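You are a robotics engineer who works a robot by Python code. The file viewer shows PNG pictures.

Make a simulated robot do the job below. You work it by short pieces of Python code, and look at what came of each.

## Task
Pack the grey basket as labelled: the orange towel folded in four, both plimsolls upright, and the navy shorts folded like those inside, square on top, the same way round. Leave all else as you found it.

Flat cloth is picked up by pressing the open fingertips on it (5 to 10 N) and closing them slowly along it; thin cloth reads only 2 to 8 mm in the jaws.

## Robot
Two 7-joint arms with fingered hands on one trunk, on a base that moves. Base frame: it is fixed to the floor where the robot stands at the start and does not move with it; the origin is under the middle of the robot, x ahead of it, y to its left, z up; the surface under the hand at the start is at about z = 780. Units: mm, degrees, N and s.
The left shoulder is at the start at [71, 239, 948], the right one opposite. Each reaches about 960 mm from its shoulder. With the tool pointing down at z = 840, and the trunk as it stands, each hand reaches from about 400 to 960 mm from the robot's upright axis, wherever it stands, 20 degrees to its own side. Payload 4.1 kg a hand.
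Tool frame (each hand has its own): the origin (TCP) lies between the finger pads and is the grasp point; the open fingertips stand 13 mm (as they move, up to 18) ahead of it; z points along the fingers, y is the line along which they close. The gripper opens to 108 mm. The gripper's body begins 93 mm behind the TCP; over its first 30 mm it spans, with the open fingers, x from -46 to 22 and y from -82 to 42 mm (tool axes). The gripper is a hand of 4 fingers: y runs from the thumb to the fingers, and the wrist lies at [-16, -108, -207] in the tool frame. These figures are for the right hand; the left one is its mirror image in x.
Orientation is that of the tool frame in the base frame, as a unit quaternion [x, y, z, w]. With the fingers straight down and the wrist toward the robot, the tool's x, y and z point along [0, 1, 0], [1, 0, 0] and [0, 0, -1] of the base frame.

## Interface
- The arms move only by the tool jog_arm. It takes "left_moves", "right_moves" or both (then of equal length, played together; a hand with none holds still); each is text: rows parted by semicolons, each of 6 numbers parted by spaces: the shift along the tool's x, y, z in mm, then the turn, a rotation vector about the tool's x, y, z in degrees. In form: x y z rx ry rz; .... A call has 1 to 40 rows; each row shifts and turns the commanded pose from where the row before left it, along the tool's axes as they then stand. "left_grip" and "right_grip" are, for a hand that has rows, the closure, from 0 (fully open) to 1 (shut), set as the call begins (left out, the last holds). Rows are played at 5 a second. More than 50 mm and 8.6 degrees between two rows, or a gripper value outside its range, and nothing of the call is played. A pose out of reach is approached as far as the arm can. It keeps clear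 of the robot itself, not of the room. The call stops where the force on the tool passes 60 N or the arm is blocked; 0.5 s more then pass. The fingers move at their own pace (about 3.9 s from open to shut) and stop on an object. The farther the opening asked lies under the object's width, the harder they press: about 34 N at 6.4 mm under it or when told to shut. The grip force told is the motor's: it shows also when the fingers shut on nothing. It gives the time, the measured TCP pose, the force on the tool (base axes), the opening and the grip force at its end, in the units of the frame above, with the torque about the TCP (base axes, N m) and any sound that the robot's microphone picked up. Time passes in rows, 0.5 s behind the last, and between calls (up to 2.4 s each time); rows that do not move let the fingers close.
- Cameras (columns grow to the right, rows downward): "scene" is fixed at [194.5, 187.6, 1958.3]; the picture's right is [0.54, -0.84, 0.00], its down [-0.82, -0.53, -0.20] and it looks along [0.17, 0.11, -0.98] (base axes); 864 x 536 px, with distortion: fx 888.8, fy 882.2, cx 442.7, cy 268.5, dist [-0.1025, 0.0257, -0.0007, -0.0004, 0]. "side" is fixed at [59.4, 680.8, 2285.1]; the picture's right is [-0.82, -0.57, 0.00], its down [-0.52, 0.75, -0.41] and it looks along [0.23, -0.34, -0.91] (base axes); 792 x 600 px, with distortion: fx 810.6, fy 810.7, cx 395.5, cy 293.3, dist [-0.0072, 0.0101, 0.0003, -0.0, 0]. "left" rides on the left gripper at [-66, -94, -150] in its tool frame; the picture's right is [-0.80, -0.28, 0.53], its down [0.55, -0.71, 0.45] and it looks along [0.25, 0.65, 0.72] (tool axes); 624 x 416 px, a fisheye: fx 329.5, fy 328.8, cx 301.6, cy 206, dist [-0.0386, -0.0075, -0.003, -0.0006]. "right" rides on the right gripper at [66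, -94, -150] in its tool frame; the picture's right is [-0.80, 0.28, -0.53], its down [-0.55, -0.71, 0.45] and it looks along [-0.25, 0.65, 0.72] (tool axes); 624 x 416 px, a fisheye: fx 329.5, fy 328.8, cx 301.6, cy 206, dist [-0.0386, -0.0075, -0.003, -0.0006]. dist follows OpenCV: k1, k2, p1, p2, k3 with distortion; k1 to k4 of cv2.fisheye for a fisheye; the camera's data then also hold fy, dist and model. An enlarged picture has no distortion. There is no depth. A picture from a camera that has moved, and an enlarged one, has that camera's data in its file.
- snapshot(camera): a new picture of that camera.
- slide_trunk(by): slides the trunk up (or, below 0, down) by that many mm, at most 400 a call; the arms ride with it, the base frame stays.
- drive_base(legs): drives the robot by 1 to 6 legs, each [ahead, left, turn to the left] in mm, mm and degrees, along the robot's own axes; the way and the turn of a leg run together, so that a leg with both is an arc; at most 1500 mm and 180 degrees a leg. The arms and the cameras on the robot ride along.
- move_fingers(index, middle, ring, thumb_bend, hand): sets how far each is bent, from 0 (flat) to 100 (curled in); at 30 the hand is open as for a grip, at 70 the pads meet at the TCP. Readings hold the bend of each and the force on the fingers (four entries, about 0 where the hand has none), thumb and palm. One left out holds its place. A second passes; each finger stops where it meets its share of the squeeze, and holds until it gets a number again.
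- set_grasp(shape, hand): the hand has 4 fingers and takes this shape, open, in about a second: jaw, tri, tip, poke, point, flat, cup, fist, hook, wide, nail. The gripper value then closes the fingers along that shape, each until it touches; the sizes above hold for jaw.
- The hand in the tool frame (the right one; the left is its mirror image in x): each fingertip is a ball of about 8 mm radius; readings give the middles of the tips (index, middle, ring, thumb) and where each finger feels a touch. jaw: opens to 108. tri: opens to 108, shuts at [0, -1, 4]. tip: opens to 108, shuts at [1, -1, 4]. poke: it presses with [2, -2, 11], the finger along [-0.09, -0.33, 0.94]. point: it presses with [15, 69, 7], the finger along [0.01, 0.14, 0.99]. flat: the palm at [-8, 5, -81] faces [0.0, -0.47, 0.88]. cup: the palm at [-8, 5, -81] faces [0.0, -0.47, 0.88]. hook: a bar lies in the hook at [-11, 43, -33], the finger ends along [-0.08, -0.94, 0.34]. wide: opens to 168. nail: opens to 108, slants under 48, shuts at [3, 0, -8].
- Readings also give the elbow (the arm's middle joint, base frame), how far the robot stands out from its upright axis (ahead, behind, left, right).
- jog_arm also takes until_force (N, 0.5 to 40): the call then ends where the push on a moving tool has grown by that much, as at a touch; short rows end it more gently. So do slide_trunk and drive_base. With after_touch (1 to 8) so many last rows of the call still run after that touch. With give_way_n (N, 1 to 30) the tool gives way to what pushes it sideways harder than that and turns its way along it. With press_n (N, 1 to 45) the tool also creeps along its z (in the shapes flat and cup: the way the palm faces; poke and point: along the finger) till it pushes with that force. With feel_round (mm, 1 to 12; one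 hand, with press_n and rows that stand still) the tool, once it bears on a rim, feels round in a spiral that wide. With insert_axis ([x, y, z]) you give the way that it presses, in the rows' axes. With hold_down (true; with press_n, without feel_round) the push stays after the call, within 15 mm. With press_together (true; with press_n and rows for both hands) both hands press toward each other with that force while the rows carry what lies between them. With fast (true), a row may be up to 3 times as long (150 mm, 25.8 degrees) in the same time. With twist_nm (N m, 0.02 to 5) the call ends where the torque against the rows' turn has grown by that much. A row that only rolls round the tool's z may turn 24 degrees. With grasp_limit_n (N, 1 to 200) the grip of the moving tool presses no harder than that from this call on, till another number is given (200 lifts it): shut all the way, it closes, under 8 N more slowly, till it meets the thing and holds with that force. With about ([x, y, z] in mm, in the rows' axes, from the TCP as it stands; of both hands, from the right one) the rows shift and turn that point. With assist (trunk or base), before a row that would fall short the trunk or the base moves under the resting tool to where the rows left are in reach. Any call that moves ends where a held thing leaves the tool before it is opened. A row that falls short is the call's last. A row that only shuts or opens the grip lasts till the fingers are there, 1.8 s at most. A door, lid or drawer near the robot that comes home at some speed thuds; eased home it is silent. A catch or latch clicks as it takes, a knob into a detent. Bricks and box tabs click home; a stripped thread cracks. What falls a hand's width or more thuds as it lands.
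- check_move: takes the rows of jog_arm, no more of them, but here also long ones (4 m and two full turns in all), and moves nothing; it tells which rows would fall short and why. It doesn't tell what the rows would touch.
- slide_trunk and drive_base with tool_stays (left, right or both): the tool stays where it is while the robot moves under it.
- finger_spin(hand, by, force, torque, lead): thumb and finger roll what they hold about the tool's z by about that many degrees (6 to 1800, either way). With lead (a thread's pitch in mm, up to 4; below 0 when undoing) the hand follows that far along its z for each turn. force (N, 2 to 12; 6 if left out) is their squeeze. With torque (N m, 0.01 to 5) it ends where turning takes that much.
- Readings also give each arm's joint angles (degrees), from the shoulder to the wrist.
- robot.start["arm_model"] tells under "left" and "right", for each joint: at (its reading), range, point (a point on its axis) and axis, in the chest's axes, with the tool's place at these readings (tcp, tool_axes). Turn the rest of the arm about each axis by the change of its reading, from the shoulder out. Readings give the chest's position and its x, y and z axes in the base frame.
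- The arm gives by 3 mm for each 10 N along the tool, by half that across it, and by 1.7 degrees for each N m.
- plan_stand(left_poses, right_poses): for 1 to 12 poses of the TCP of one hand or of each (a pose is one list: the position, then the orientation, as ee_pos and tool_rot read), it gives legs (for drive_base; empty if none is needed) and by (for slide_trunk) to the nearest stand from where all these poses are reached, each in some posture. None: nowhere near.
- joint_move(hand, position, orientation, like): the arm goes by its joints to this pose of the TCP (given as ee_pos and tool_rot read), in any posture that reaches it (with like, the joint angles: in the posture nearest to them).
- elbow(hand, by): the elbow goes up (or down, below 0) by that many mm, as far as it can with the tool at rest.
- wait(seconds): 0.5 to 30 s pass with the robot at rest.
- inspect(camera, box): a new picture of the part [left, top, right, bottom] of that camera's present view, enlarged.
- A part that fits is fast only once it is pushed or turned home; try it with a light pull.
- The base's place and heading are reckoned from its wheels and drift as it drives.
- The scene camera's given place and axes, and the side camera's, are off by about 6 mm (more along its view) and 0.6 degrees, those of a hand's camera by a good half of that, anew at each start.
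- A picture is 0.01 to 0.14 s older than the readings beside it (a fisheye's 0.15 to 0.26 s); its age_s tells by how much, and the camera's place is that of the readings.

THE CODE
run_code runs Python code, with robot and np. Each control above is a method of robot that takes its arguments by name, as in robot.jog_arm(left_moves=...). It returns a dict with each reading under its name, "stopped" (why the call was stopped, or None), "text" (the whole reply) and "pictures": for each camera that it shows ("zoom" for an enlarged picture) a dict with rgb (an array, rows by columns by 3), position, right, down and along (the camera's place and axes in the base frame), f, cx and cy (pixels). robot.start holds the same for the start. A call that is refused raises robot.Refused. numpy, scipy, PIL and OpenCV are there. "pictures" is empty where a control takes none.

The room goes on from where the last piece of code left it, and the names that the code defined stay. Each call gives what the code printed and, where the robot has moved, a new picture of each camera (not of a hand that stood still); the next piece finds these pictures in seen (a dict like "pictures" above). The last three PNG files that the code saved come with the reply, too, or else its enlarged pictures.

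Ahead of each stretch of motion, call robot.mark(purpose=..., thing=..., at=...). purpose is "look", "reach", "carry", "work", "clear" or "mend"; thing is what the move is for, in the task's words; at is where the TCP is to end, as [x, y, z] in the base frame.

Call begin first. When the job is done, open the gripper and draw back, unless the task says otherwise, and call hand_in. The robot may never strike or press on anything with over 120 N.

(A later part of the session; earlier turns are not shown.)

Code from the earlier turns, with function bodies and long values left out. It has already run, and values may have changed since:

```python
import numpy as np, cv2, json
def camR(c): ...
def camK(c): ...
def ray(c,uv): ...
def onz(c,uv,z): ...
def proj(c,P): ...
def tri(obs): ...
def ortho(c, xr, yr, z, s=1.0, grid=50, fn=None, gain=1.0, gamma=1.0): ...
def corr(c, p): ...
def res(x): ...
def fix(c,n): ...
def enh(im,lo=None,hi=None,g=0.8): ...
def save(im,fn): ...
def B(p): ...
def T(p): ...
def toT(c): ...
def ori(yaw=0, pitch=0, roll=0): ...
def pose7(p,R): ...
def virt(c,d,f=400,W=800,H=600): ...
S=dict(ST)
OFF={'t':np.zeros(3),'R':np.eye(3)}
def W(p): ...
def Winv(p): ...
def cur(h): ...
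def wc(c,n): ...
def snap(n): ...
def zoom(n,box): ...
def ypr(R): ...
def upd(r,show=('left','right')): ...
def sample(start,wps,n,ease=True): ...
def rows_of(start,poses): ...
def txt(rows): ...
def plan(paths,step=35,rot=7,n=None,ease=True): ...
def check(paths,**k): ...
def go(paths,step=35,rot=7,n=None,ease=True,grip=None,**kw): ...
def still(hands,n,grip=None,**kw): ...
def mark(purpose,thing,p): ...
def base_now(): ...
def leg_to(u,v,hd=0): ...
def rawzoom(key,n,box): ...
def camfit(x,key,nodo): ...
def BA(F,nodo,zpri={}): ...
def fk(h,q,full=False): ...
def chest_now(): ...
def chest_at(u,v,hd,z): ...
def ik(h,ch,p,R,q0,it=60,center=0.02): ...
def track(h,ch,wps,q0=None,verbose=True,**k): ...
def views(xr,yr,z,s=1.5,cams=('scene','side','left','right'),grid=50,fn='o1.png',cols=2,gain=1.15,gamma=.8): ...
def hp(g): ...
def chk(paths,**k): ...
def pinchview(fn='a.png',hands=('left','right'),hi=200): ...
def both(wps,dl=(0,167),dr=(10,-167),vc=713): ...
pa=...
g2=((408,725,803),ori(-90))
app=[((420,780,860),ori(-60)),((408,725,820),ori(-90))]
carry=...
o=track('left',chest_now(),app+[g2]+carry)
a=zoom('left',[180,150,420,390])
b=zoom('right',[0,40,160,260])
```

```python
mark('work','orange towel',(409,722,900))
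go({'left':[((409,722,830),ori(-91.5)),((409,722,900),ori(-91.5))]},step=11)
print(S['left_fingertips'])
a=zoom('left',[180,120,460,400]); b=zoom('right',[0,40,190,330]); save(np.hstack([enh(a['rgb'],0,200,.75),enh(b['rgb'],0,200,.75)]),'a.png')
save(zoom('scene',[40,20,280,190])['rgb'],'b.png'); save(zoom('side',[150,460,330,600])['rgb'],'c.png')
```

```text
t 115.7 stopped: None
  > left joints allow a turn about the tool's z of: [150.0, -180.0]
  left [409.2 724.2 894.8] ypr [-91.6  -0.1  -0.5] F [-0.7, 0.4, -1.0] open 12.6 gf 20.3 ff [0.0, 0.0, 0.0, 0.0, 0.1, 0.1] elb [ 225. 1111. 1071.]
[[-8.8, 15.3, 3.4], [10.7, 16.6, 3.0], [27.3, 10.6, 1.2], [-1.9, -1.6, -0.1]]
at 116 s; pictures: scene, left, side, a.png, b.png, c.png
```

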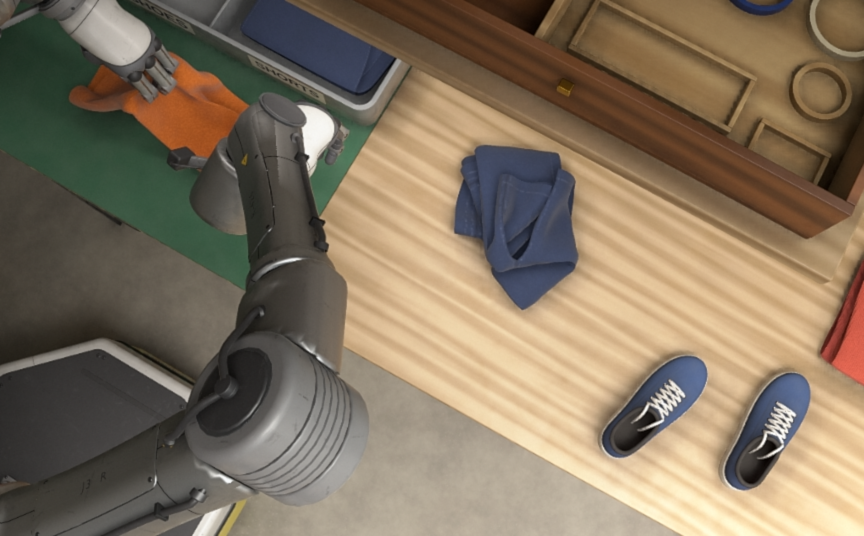

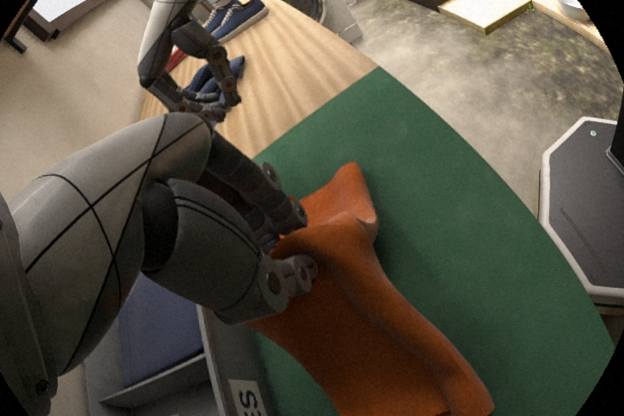

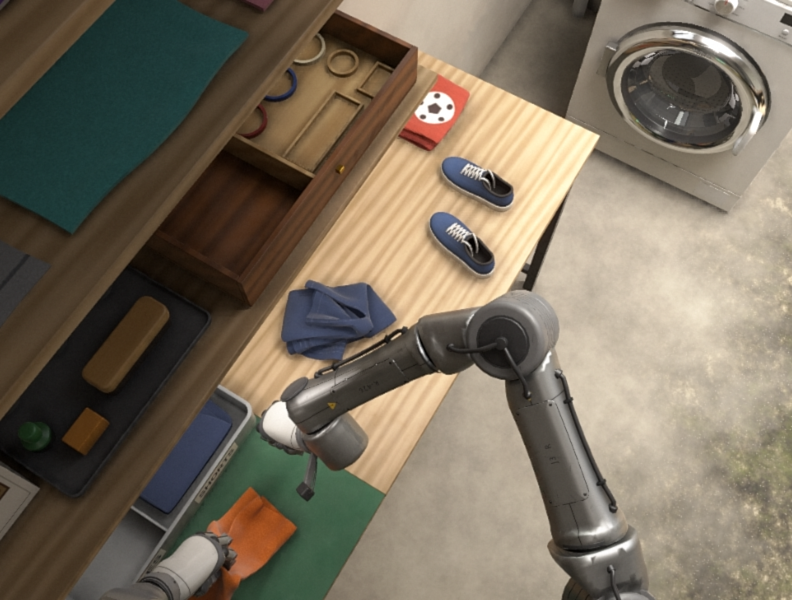

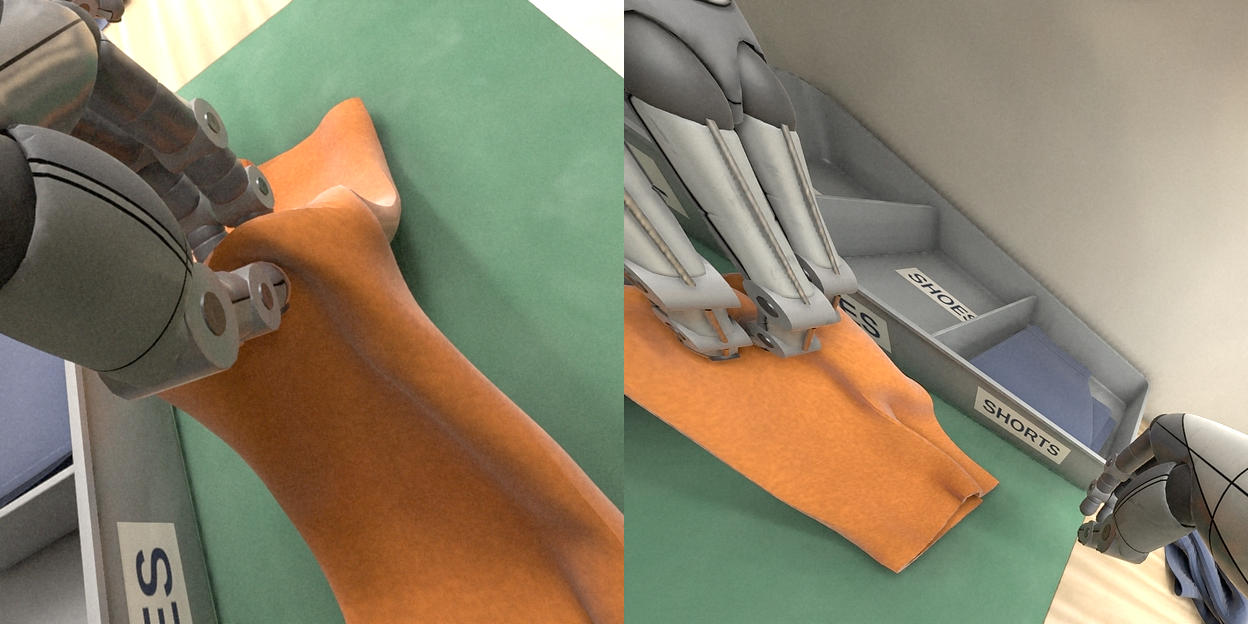

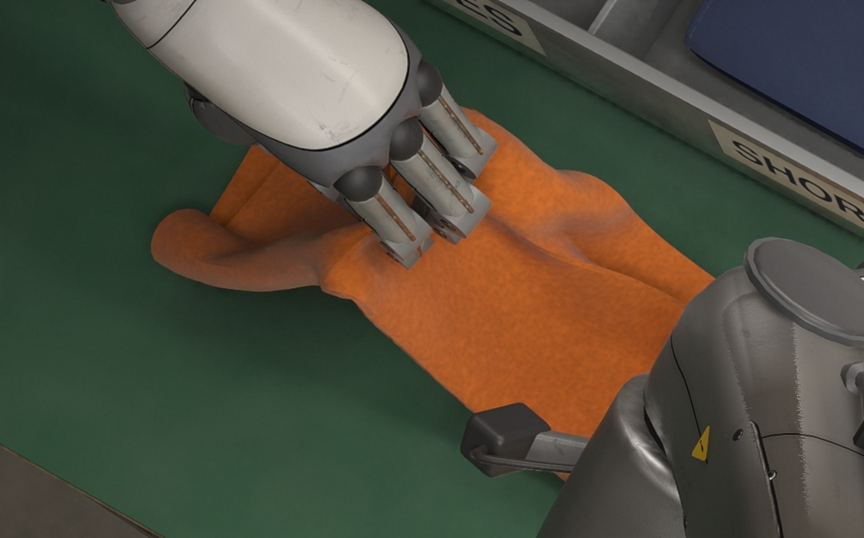

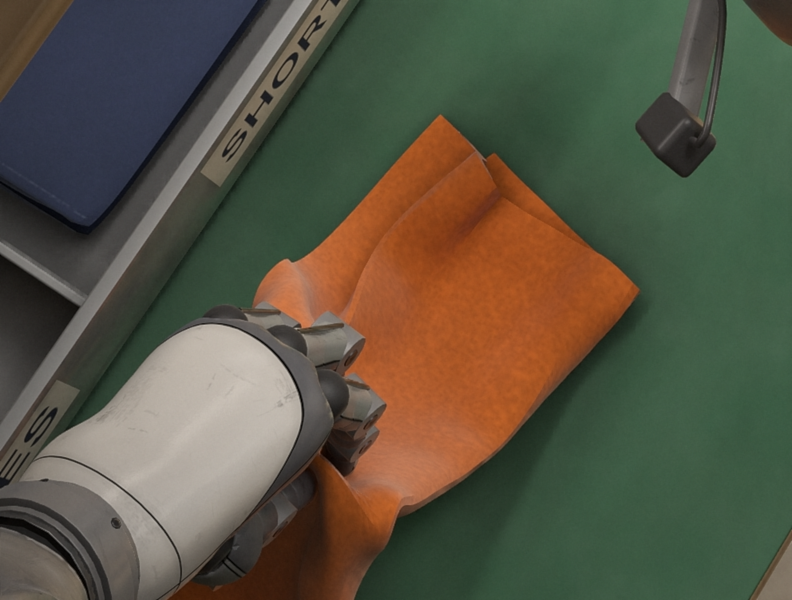

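```python
go({'left':[((409,724,950),ori(-91.5)),((409,728,1005),ori(-88,5))]},step=13)
print(S['left_fingertips'])
a=zoom('left',[180,120,460,400]); b=zoom('right',[0,20,190,330]); save(np.hstack([enh(a['rgb'],0,200,.75),enh(b['rgb'],0,200,.75)]),'a.png')
sc=zoom('scene',[40,0,260,170]); save(sc['rgb'],'b.png'); sd=zoom('side',[150,460,330,600]); save(sd['rgb'],'c.png')
```

```text
t 118.5 stopped: None
  > left joints allow a turn about the tool's z of: [150.0, -180.0]
  left [ 408.8  727.9 1005.2] ypr [-87.8   4.7   0.3] F [-0.5, 1.7, -0.2] open 12.6 gf 19.6 ff [0.1, 0.1, 0.0, 0.0, 0.0, 0.0] elb [ 224. 1128. 1121.]
[[-8.8, 15.3, 3.4], [10.7, 16.6, 3.0], [28.6, 11.4, 0.9], [-1.9, -1.6, -0.1]]
at 121 s; pictures: scene, left, side, a.png, b.png, c.png
```

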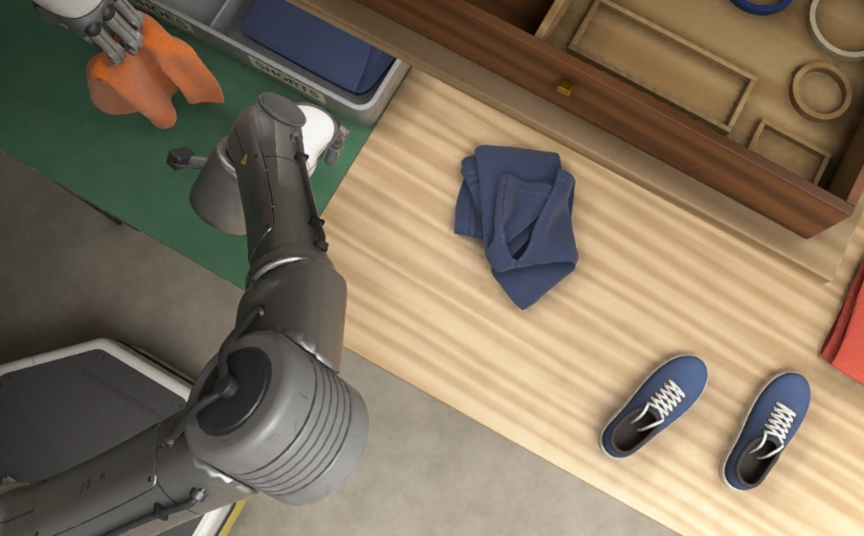

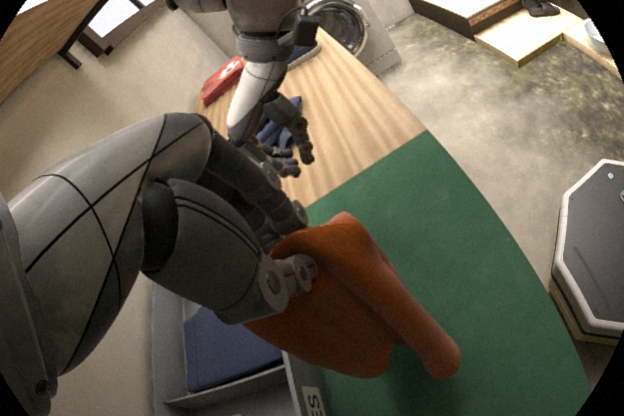

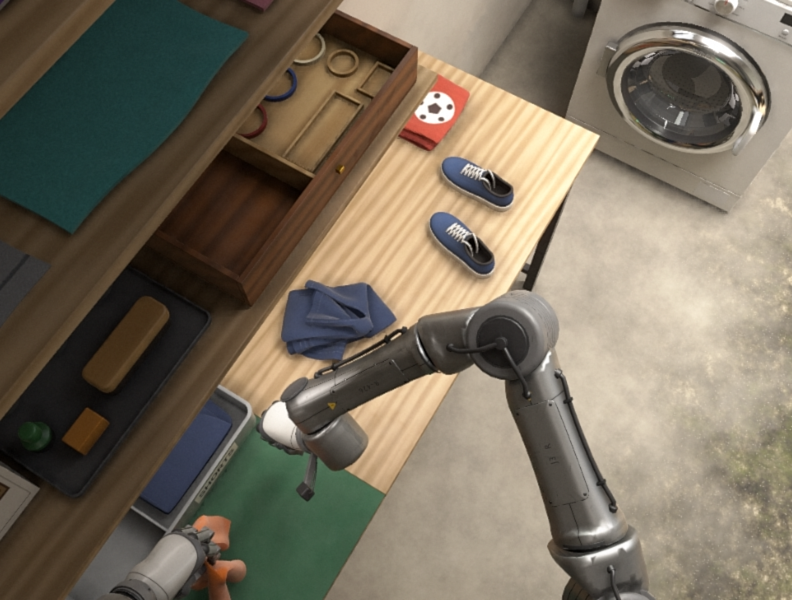

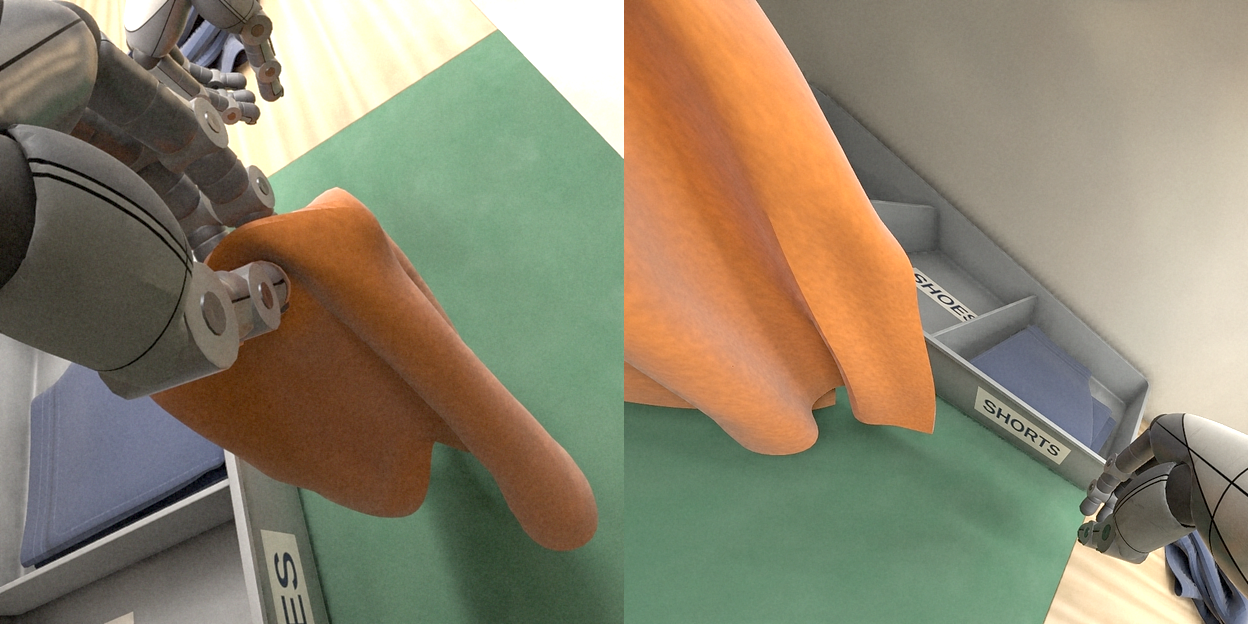

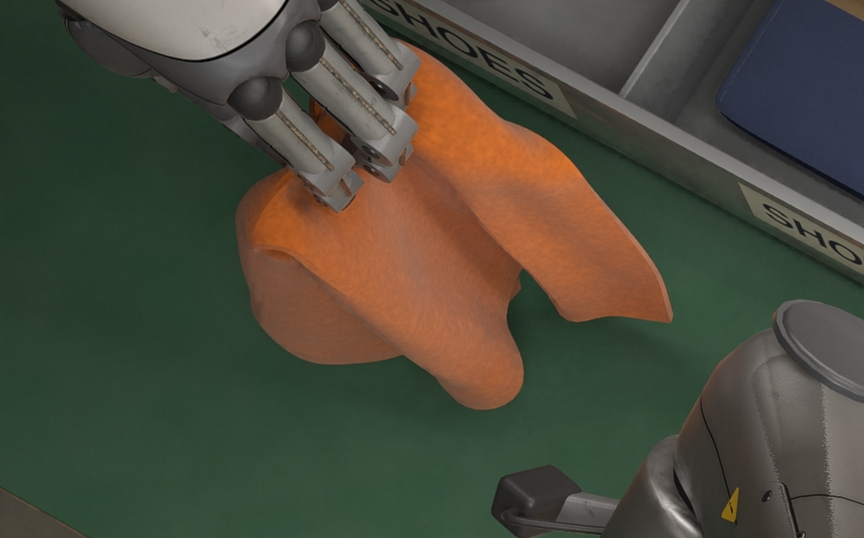

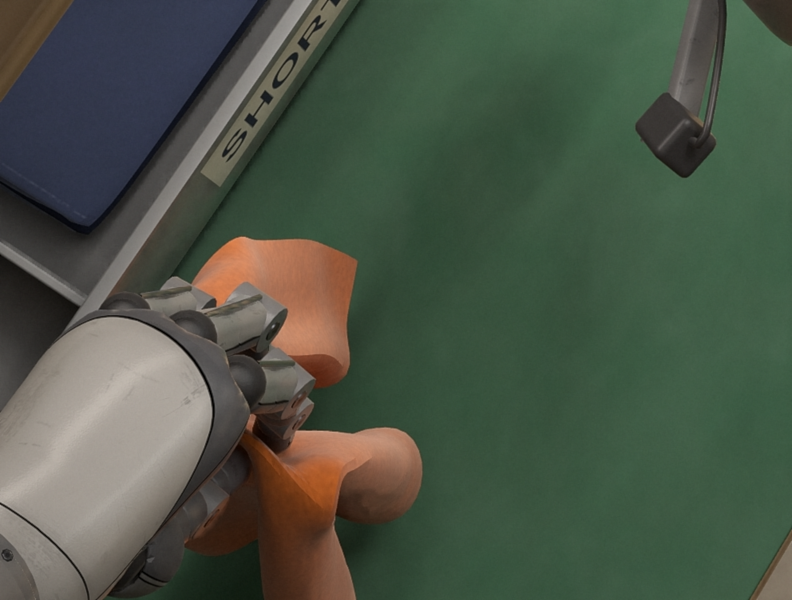

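```python
print(tri([(sc,(672,321)),(sd,(356,261)),(b,(310,433))]))
print(tri([(sc,(572,321)),(sd,(335,385)),(b,(240,424))]))
print(tri([(sc,(487,409)),(sd,(422,470)),(b,(160,454))]))
print(tri([(sc,(330,364)),(a,(560,551))]))
print(tri([(sc,(520,288)),(b,(211,404))]))
```

```text
(array([454.2, 646.6, 828.4]), [2.6, 2.6, 0.1])
(array([434.7, 690.8, 816.3]), [2.6, 1.8, 1.0])
(array([383.8, 699. , 819.5]), [1.3, 0.8, 1.8])
(array([384.2, 791.5, 786. ]), [13.2, 13.2])
(array([441.9, 725.5, 803.8]), [0.3, 0.3])
at 121 s; pictures: none, as the robot has not moved
```

```python
mark('carry','orange towel',(728,977,848))
go({'left':[((405,820,1012),ori(-55,8)),((415,930,1012),ori(-15,8)),((460,977,1010),ori(0,8))]},step=22,rot=6)
go({'left':[((555,977,998),ori(0,8)),((620,977,958),ori(0,10)),((680,977,900),ori(0,12)),((728,977,848),ori(0,12))]},step=14)
print(S['left_fingertips'])
a=zoom('left',[180,170,460,416]); b=zoom('right',[0,0,140,120]); save(np.hstack([enh(a['rgb'],0,170,.7),enh(b['rgb'],0,170,.7)]),'a.png')
ortho(a,(500,800),(860,1100),800,s=2.5,fn='b.png',gain=1.2,gamma=.7)
```

```text
t 125.1 stopped: None
  > left joints allow a turn about the tool's z of: [230.0, -110.0]
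  left [ 459.9  977.7 1010.4] ypr [0. 8. 0.] F [-1.2, 0.7, -0.3] open 11.5 gf 19.7 ff [0.0, 0.1, 0.0, 0.0, 0.0, 0.0] elb [ 119. 1260. 1124.]
t 132.8 stopped: None
  > left joints allow a turn about the tool's z of: [10.0, -40.0]
  left [727.7 976.1 847.9] ypr [-0.3 12.1 -0. ] F [0.8, 1.1, 2.9] open 11.5 gf 20.0 ff [0.0, 0.0, 0.0, 0.0, 0.1, 0.0] elb [ 238. 1058. 1046.]
[[-10.5, 14.4, 4.3], [10.2, 15.9, 5.0], [28.0, 11.1, 0.4], [-1.9, -1.6, -0.1]]
at 133 s; pictures: scene, left, side, a.png, b.png
```

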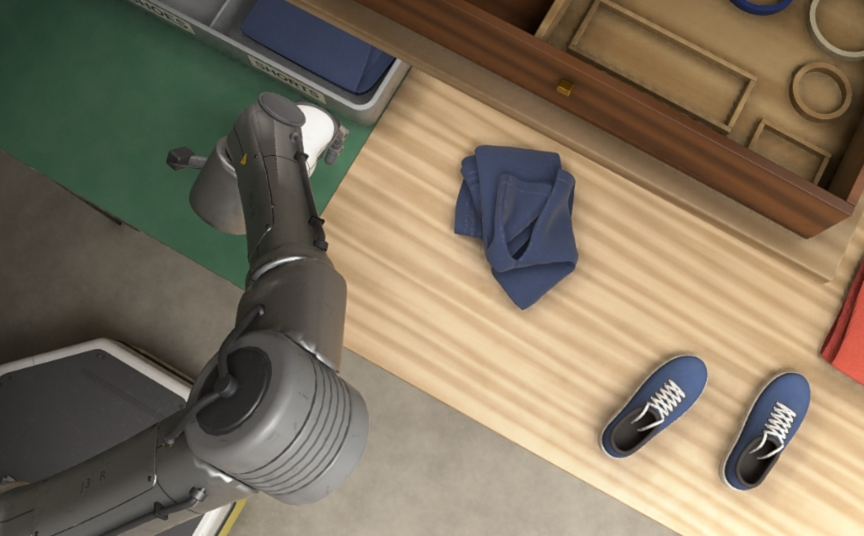

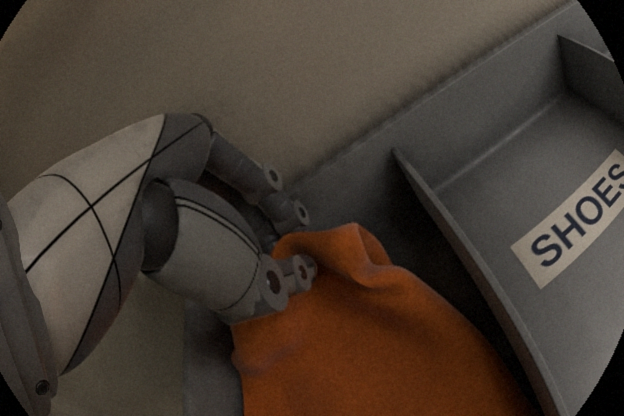

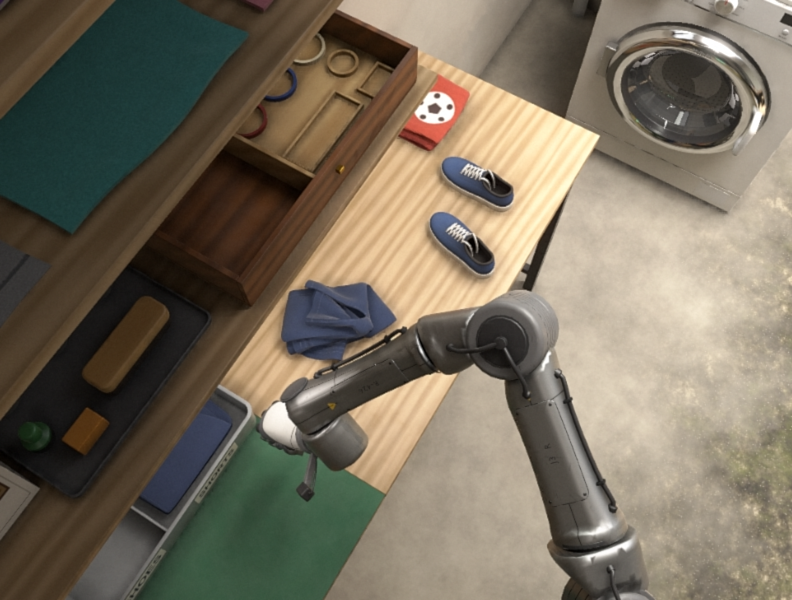

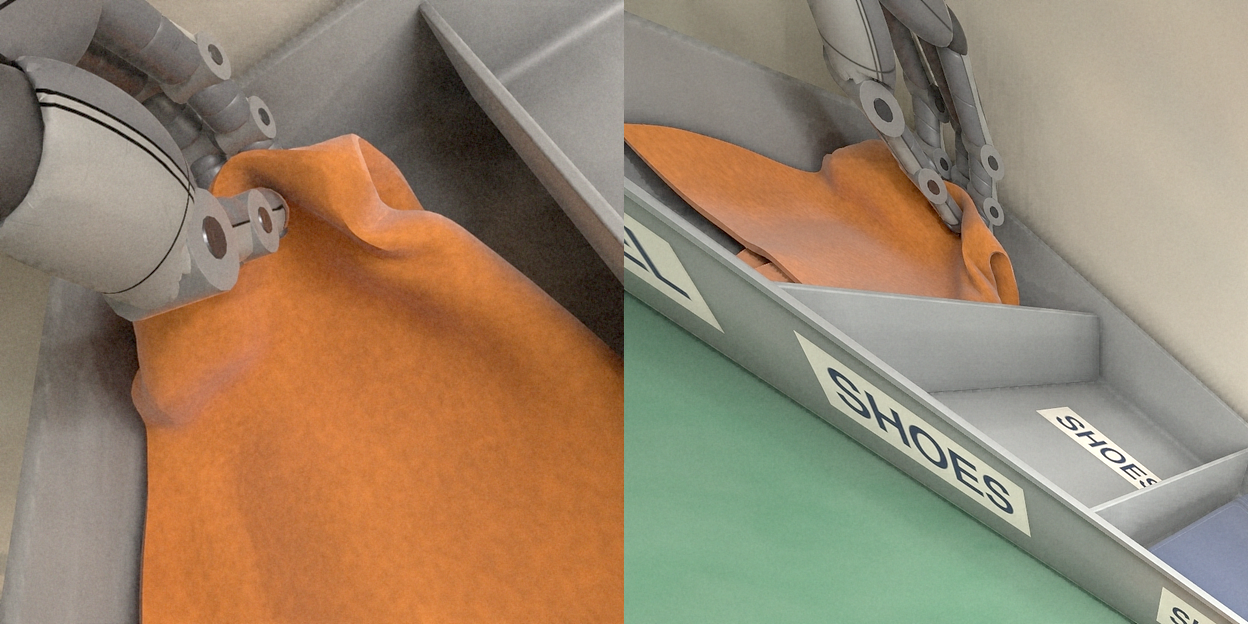

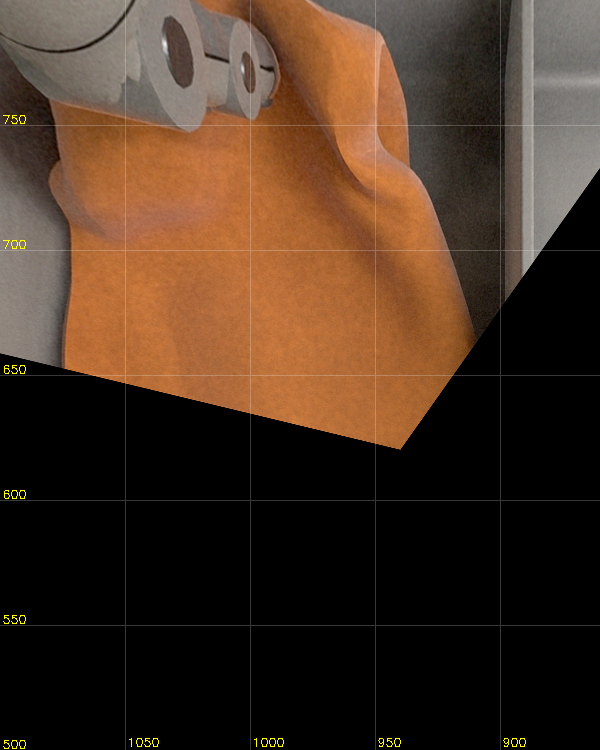

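```python
a=zoom('left',[150,250,600,416]); b=zoom('right',[0,0,70,90]); save(np.hstack([enh(a['rgb'],0,170,.7),enh(b['rgb'],0,170,.7)]),'a.png')
ortho(a,(500,800),(860,1100),815,s=2.5,fn='b.png',gain=1.2,gamma=.7)
```

```text
at 133 s; pictures: a.png, b.png
```

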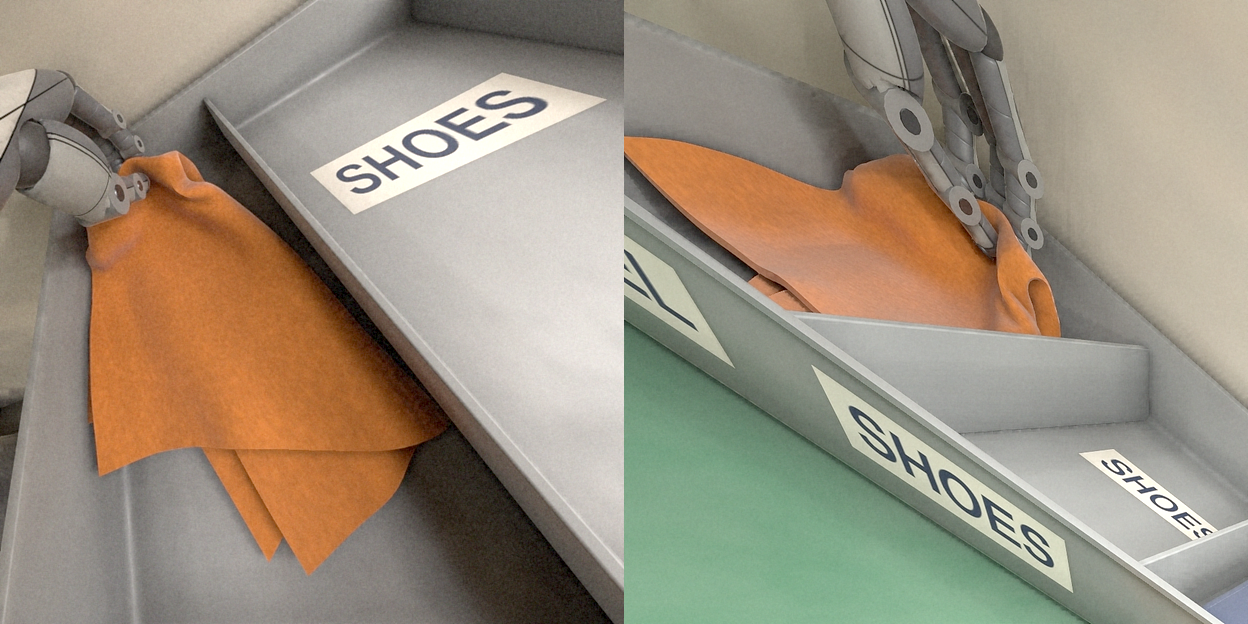

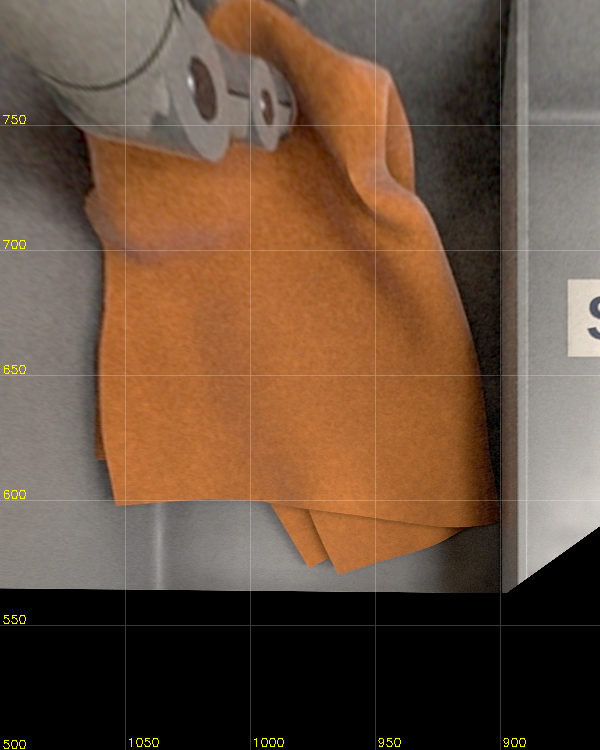

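```python
mark('clear','orange towel',(680,985,930))
go({'left':[((729,977,834),ori(0,14))]},n=3)
go({'left':[((728,977,838),ori(0,14))]},n=4,grip=0.68)
go({'left':[((728,977,875),ori(0,14)),((690,1030,930),ori(0,5))]},step=25)
a=zoom('left',[200,150,600,416]); save(enh(a['rgb'],0,150,.7),'a.png')
ortho(a,(500,800),(860,1100),808,s=2.5,fn='b.png',gain=1.3,gamma=.7)
b=zoom('right',[0,0,70,90]); save(enh(b['rgb'],0,170,.7),'c.png')
```

```text
t 134.1 stopped: None
  > left joints allow a turn about the tool's z of: [10.0, -40.0]
  left [728.6 976.2 833.6] ypr [-0.1 13.5 -0. ] F [-0.5, -0.6, 2.4] open 11.5 gf 20.3 ff [0.1, 0.0, 0.0, 0.0, 0.0, 0.0] elb [ 234. 1057. 1035.]
t 135.4 stopped: None
  > left joints allow a turn about the tool's z of: [10.0, -40.0]
  left [728.6 976.9 837.9] ypr [ 0.5 14.5  0.1] F [-1.2, -0.5, 2.0] open 36.4 gf 0.1 ff [0.1, 0.0, 0.0, 0.0, 0.0, 0.0] elb [ 233. 1064. 1036.]
t 137.3 stopped: None
  > left joints allow a turn about the tool's z of: [30.0, -60.0]
  left [ 689.8 1030.7  930.1] ypr [-0.4  5.  -0.1] F [-1.7, 0.6, 1.4] open 35.8 gf 0.0 ff [0.0, 0.0, 0.1, 0.0, 0.0, 0.0] elb [ 225. 1123. 1101.]
at 137 s; pictures: scene, left, side, a.png, b.png, c.png
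```

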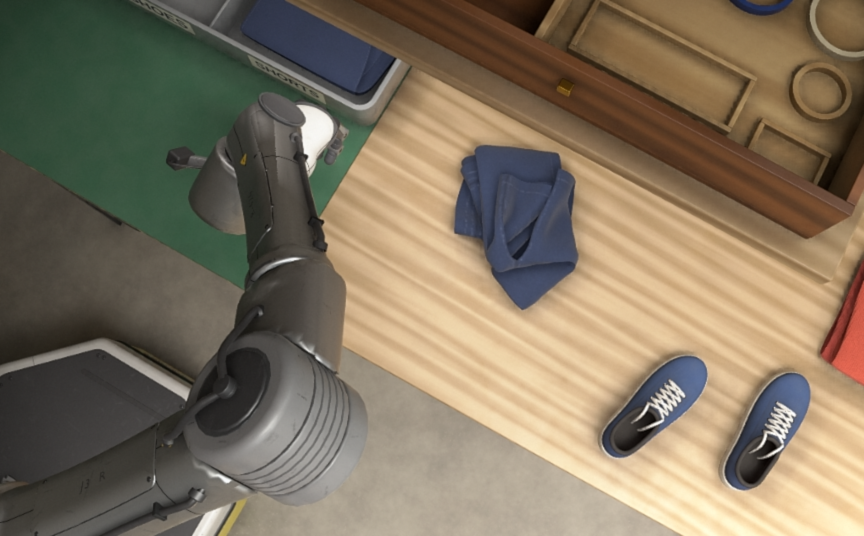

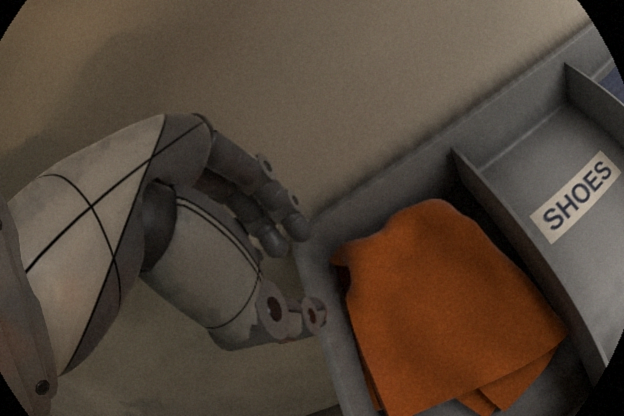

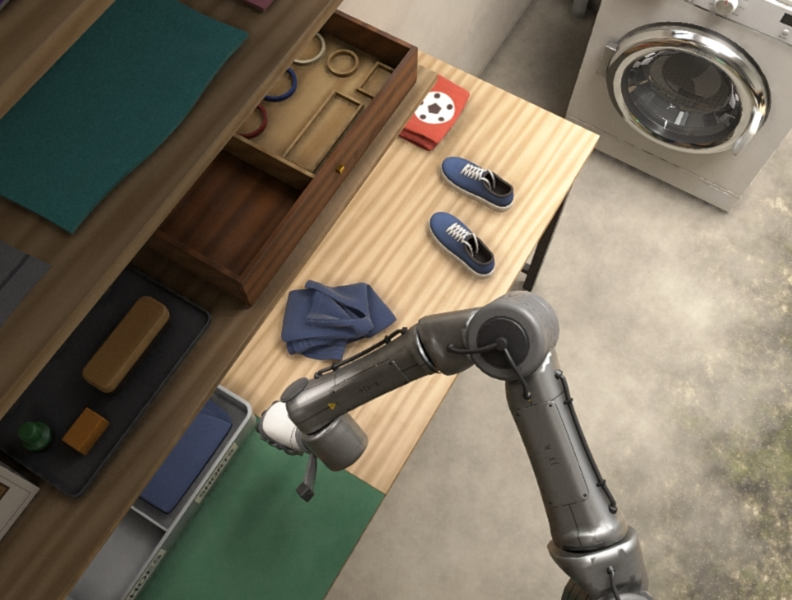

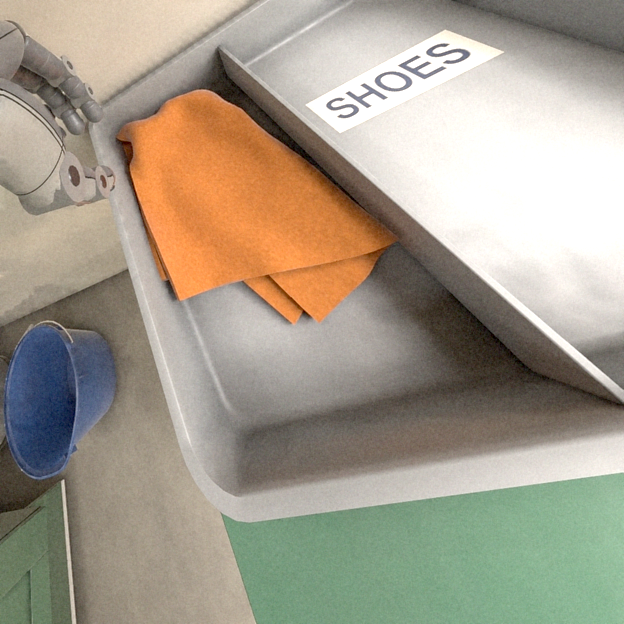

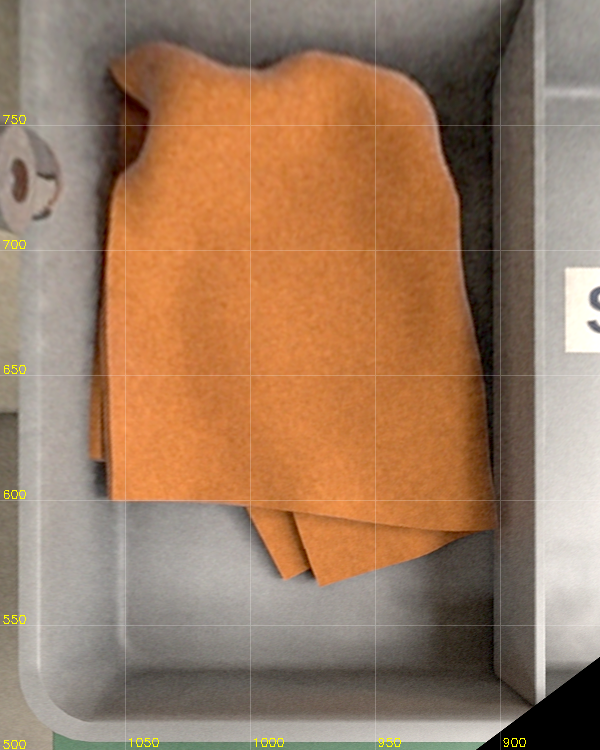

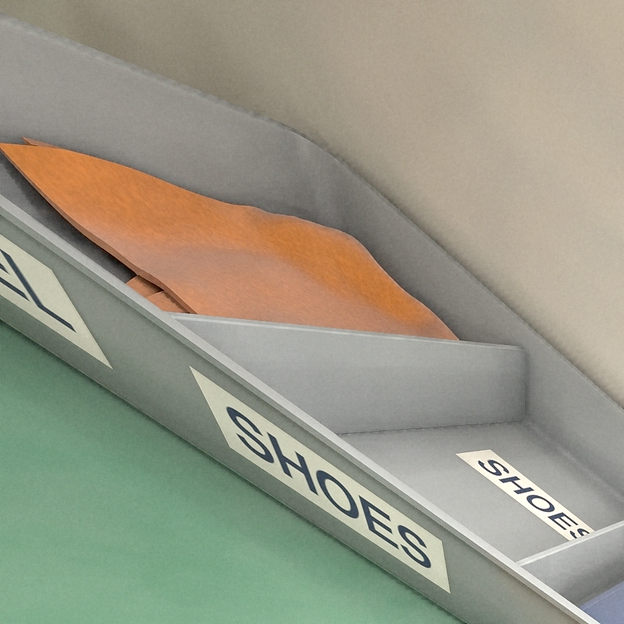

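```python
mark('mend','orange towel',(636,968,812))
go({'left':[((645,975,880),ori()),((636,968,824),ori())]},step=25,grip=0.55)
still(['left'],6,press_n=5)
still(['left'],6,grip=1.0,press_n=5,grasp_limit_n=16)
print(S['left_fingertips'])
a=zoom('left',[180,170,460,416]); save(enh(a['rgb'],0,150,.7),'a.png')
```

```text
t 139.8 stopped: None
  > left joints allow a turn about the tool's z of: [50.0, -70.0]
  left [636.4 968.8 824.4] ypr [ 0.  -0.1  0.2] F [-0.6, 1.9, 2.3] open 48.7 gf 0.1 ff [0.0, 0.0, 0.1, 0.0, 0.1, 0.1] elb [ 212. 1126. 1045.]
t 141.2 stopped: None
  > left joints allow a turn about the tool's z of: [50.0, -70.0]
  left [636.3 967.9 820. ] ypr [ 0.  -0.1  0.2] F [-1.3, 1.4, 1.2] open 48.7 gf 0.0 ff [0.0, 0.0, 0.1, 0.1, 0.1, 0.1] elb [ 212. 1125. 1042.]
t 146.5 stopped: None
  > left joints allow a turn about the tool's z of: [50.0, -70.0]
  left [636.6 968.5 809.3] ypr [0.  0.  0.2] F [-0.4, 0.9, 4.8] open 0.0 gf 15.7 ff [0.0, 0.0, 0.1, 0.0, 0.0, 0.1] elb [ 211. 1122. 1036.]
[[-3.9, 1.5, 4.0], [8.8, -3.6, 2.6], [27.1, 0.5, 0.4], [-0.3, -6.9, 3.3]]
at 146 s; pictures: scene, left, side, a.png
```

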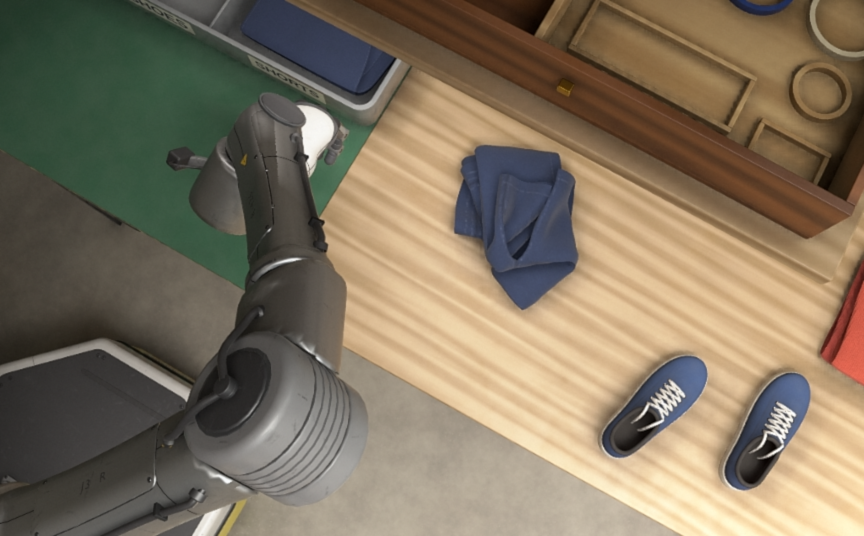

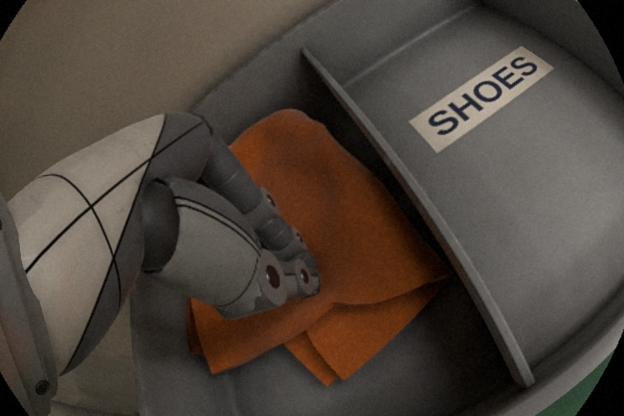

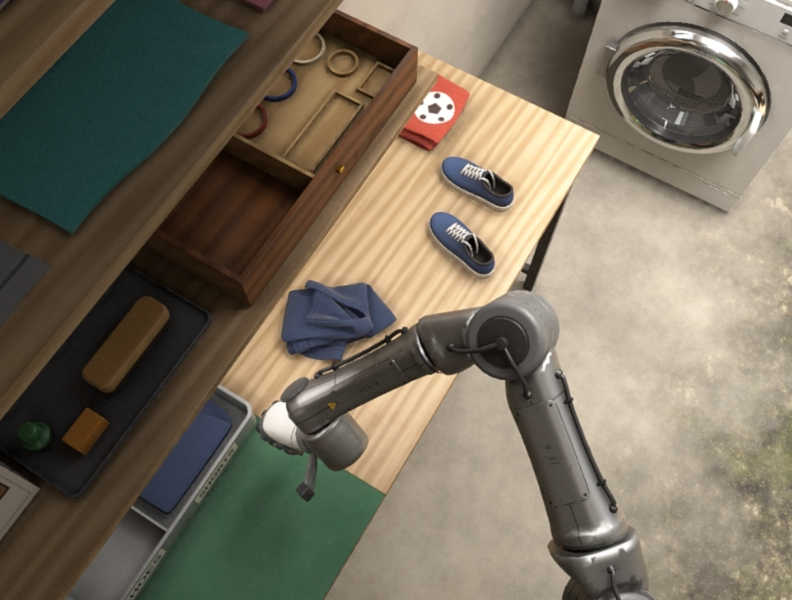

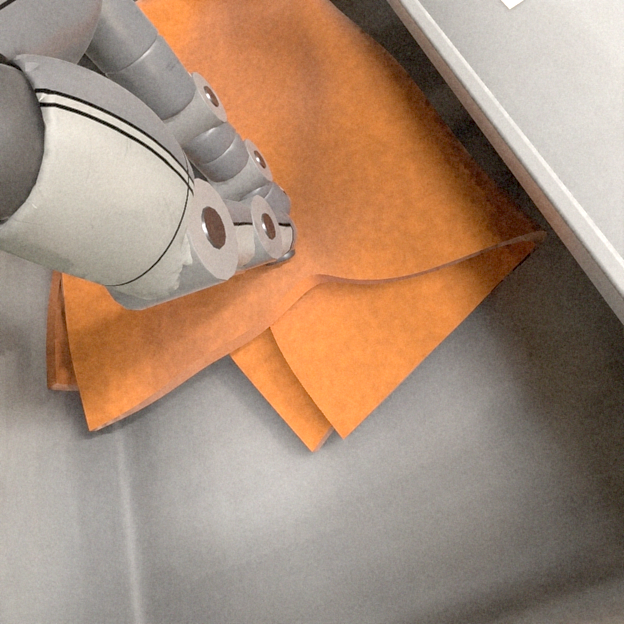

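```python
def settle(hands,pn,thr=None,tries=4,n=4):
    thr=pn-2 if thr is None else thr
    for i in range(tries):
        still(hands,n,press_n=pn)
        f=[-(cur(h)[1][:,2]@(OFF['R']@T(S[h+'_force']))) for h in hands]
        if min(f)>=thr: return True
    return False
mark('mend','orange towel',(636,968,809))
go({'left':[((636,968,822),ori())]},n=2)
go({'left':[((636,968,824),ori()),((636,968,812),ori())]},n=7,grip=0.5)
ok=settle(['left'],6); print(ok)
if ok:
    still(['left'],6,grip=1.0,press_n=6,grasp_limit_n=16)
print(S['left_fingertips'])
a=zoom('left',[180,170,460,416]); save(enh(a['rgb'],0,150,.7),'a.png')
```

```text
t 147.4 stopped: None
  > left joints allow a turn about the tool's z of: [50.0, -70.0]
  left [635.7 968.  820.5] ypr [ 0.  -0.1  0.2] F [-0.5, 1.0, 0.3] open 0.0 gf 16.0 ff [0.1, 0.0, 0.0, 0.0, 0.0, 0.1] elb [ 211. 1125. 1042.]
t 149.3 stopped: None
  > left joints allow a turn about the tool's z of: [50.0, -70.0]
  left [636.5 968.2 812.7] ypr [ 0.   0.1 -0.2] F [-0.5, 0.0, 2.7] open 53.2 gf 0.1 ff [0.0, 0.1, 0.0, 0.0, 0.0, 0.0] elb [ 210. 1124. 1037.]
t 150.6 stopped: None
  > left joints allow a turn about the tool's z of: [50.0, -70.0]
  left [636.3 967.9 810.4] ypr [ 0.   0.3 -0.2] F [-1.4, 0.3, 4.7] open 53.2 gf 0.0 ff [0.0, 0.1, 0.1, 0.0, 0.0, 0.0] elb [ 210. 1123. 1035.]
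True
t 154.7 stopped: None
  > left joints allow a turn about the tool's z of: [50.0, -70.0]
  left [637.  967.6 810.3] ypr [ 0.   0.3 -0.2] F [0.0, -0.1, 6.8] open 2.0 gf 16.2 ff [0.1, 0.0, 0.0, 0.0, 0.0, 0.1] elb [ 210. 1122. 1035.]
[[-8.7, 6.0, 5.1], [9.3, 7.7, 6.2], [27.0, 2.8, 1.1], [0.8, -20.1, 4.2]]
at 155 s; pictures: scene, side, a.png
```

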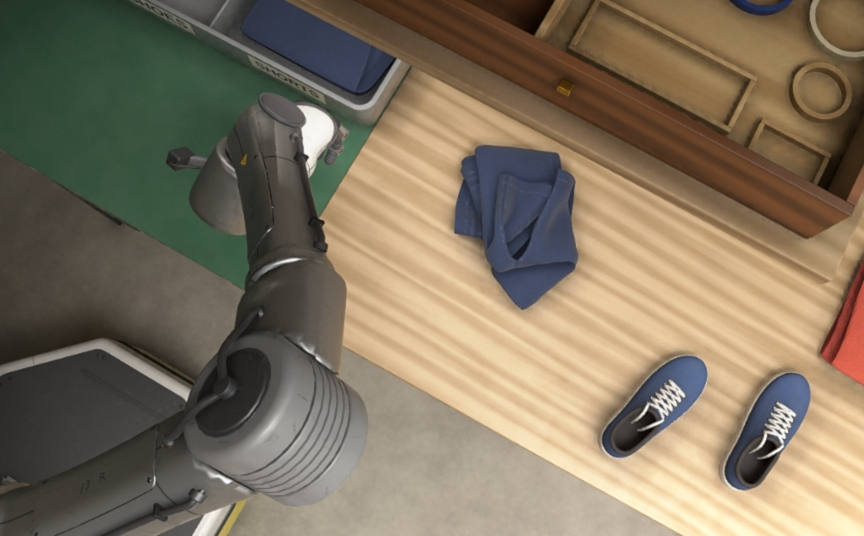

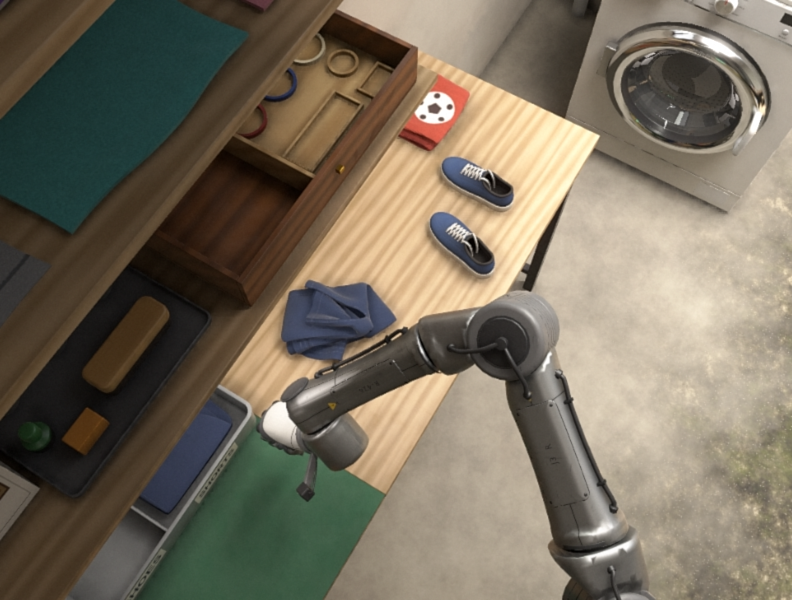

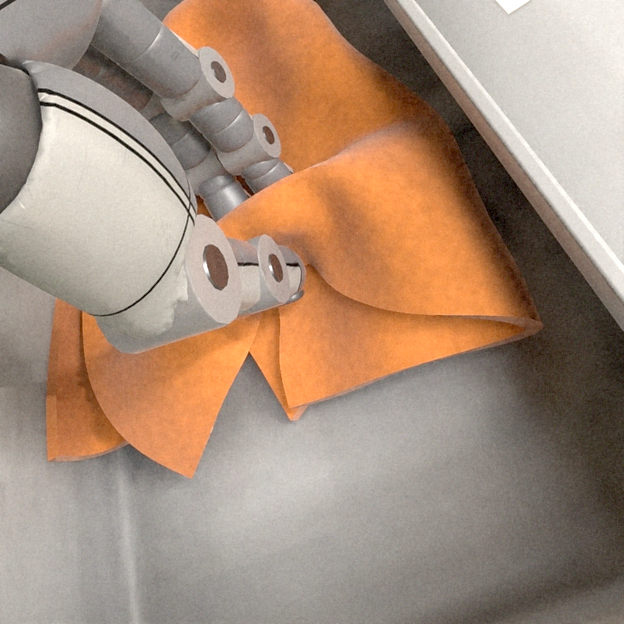

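```python
mark('mend','orange towel',(630,968,900))
go({'left':[((636,968,850),ori()),((625,968,905),ori())]},step=12)
print(S['left_fingertips'])
a=zoom('left',[180,170,460,416]); b=zoom('right',[0,0,70,90]); save(np.hstack([enh(a['rgb'],0,150,.7),enh(b['rgb'],0,170,.7)]),'a.png')
```

```text
t 157.2 stopped: None
  > left joints allow a turn about the tool's z of: [60.0, -80.0]
  left [625.4 968.3 901.8] ypr [ 0.  -0.4 -0.1] F [1.0, 0.9, -0.6] open 0.0 gf 15.9 ff [0.0, 0.0, 0.0, 0.0, 0.0, 0.1] elb [ 211. 1142. 1078.]
[[-9.5, 5.8, 4.4], [8.0, 7.9, 6.5], [26.6, 2.9, 2.0], [0.8, -20.1, 4.2]]
at 158 s; pictures: scene, left, side, a.png
```

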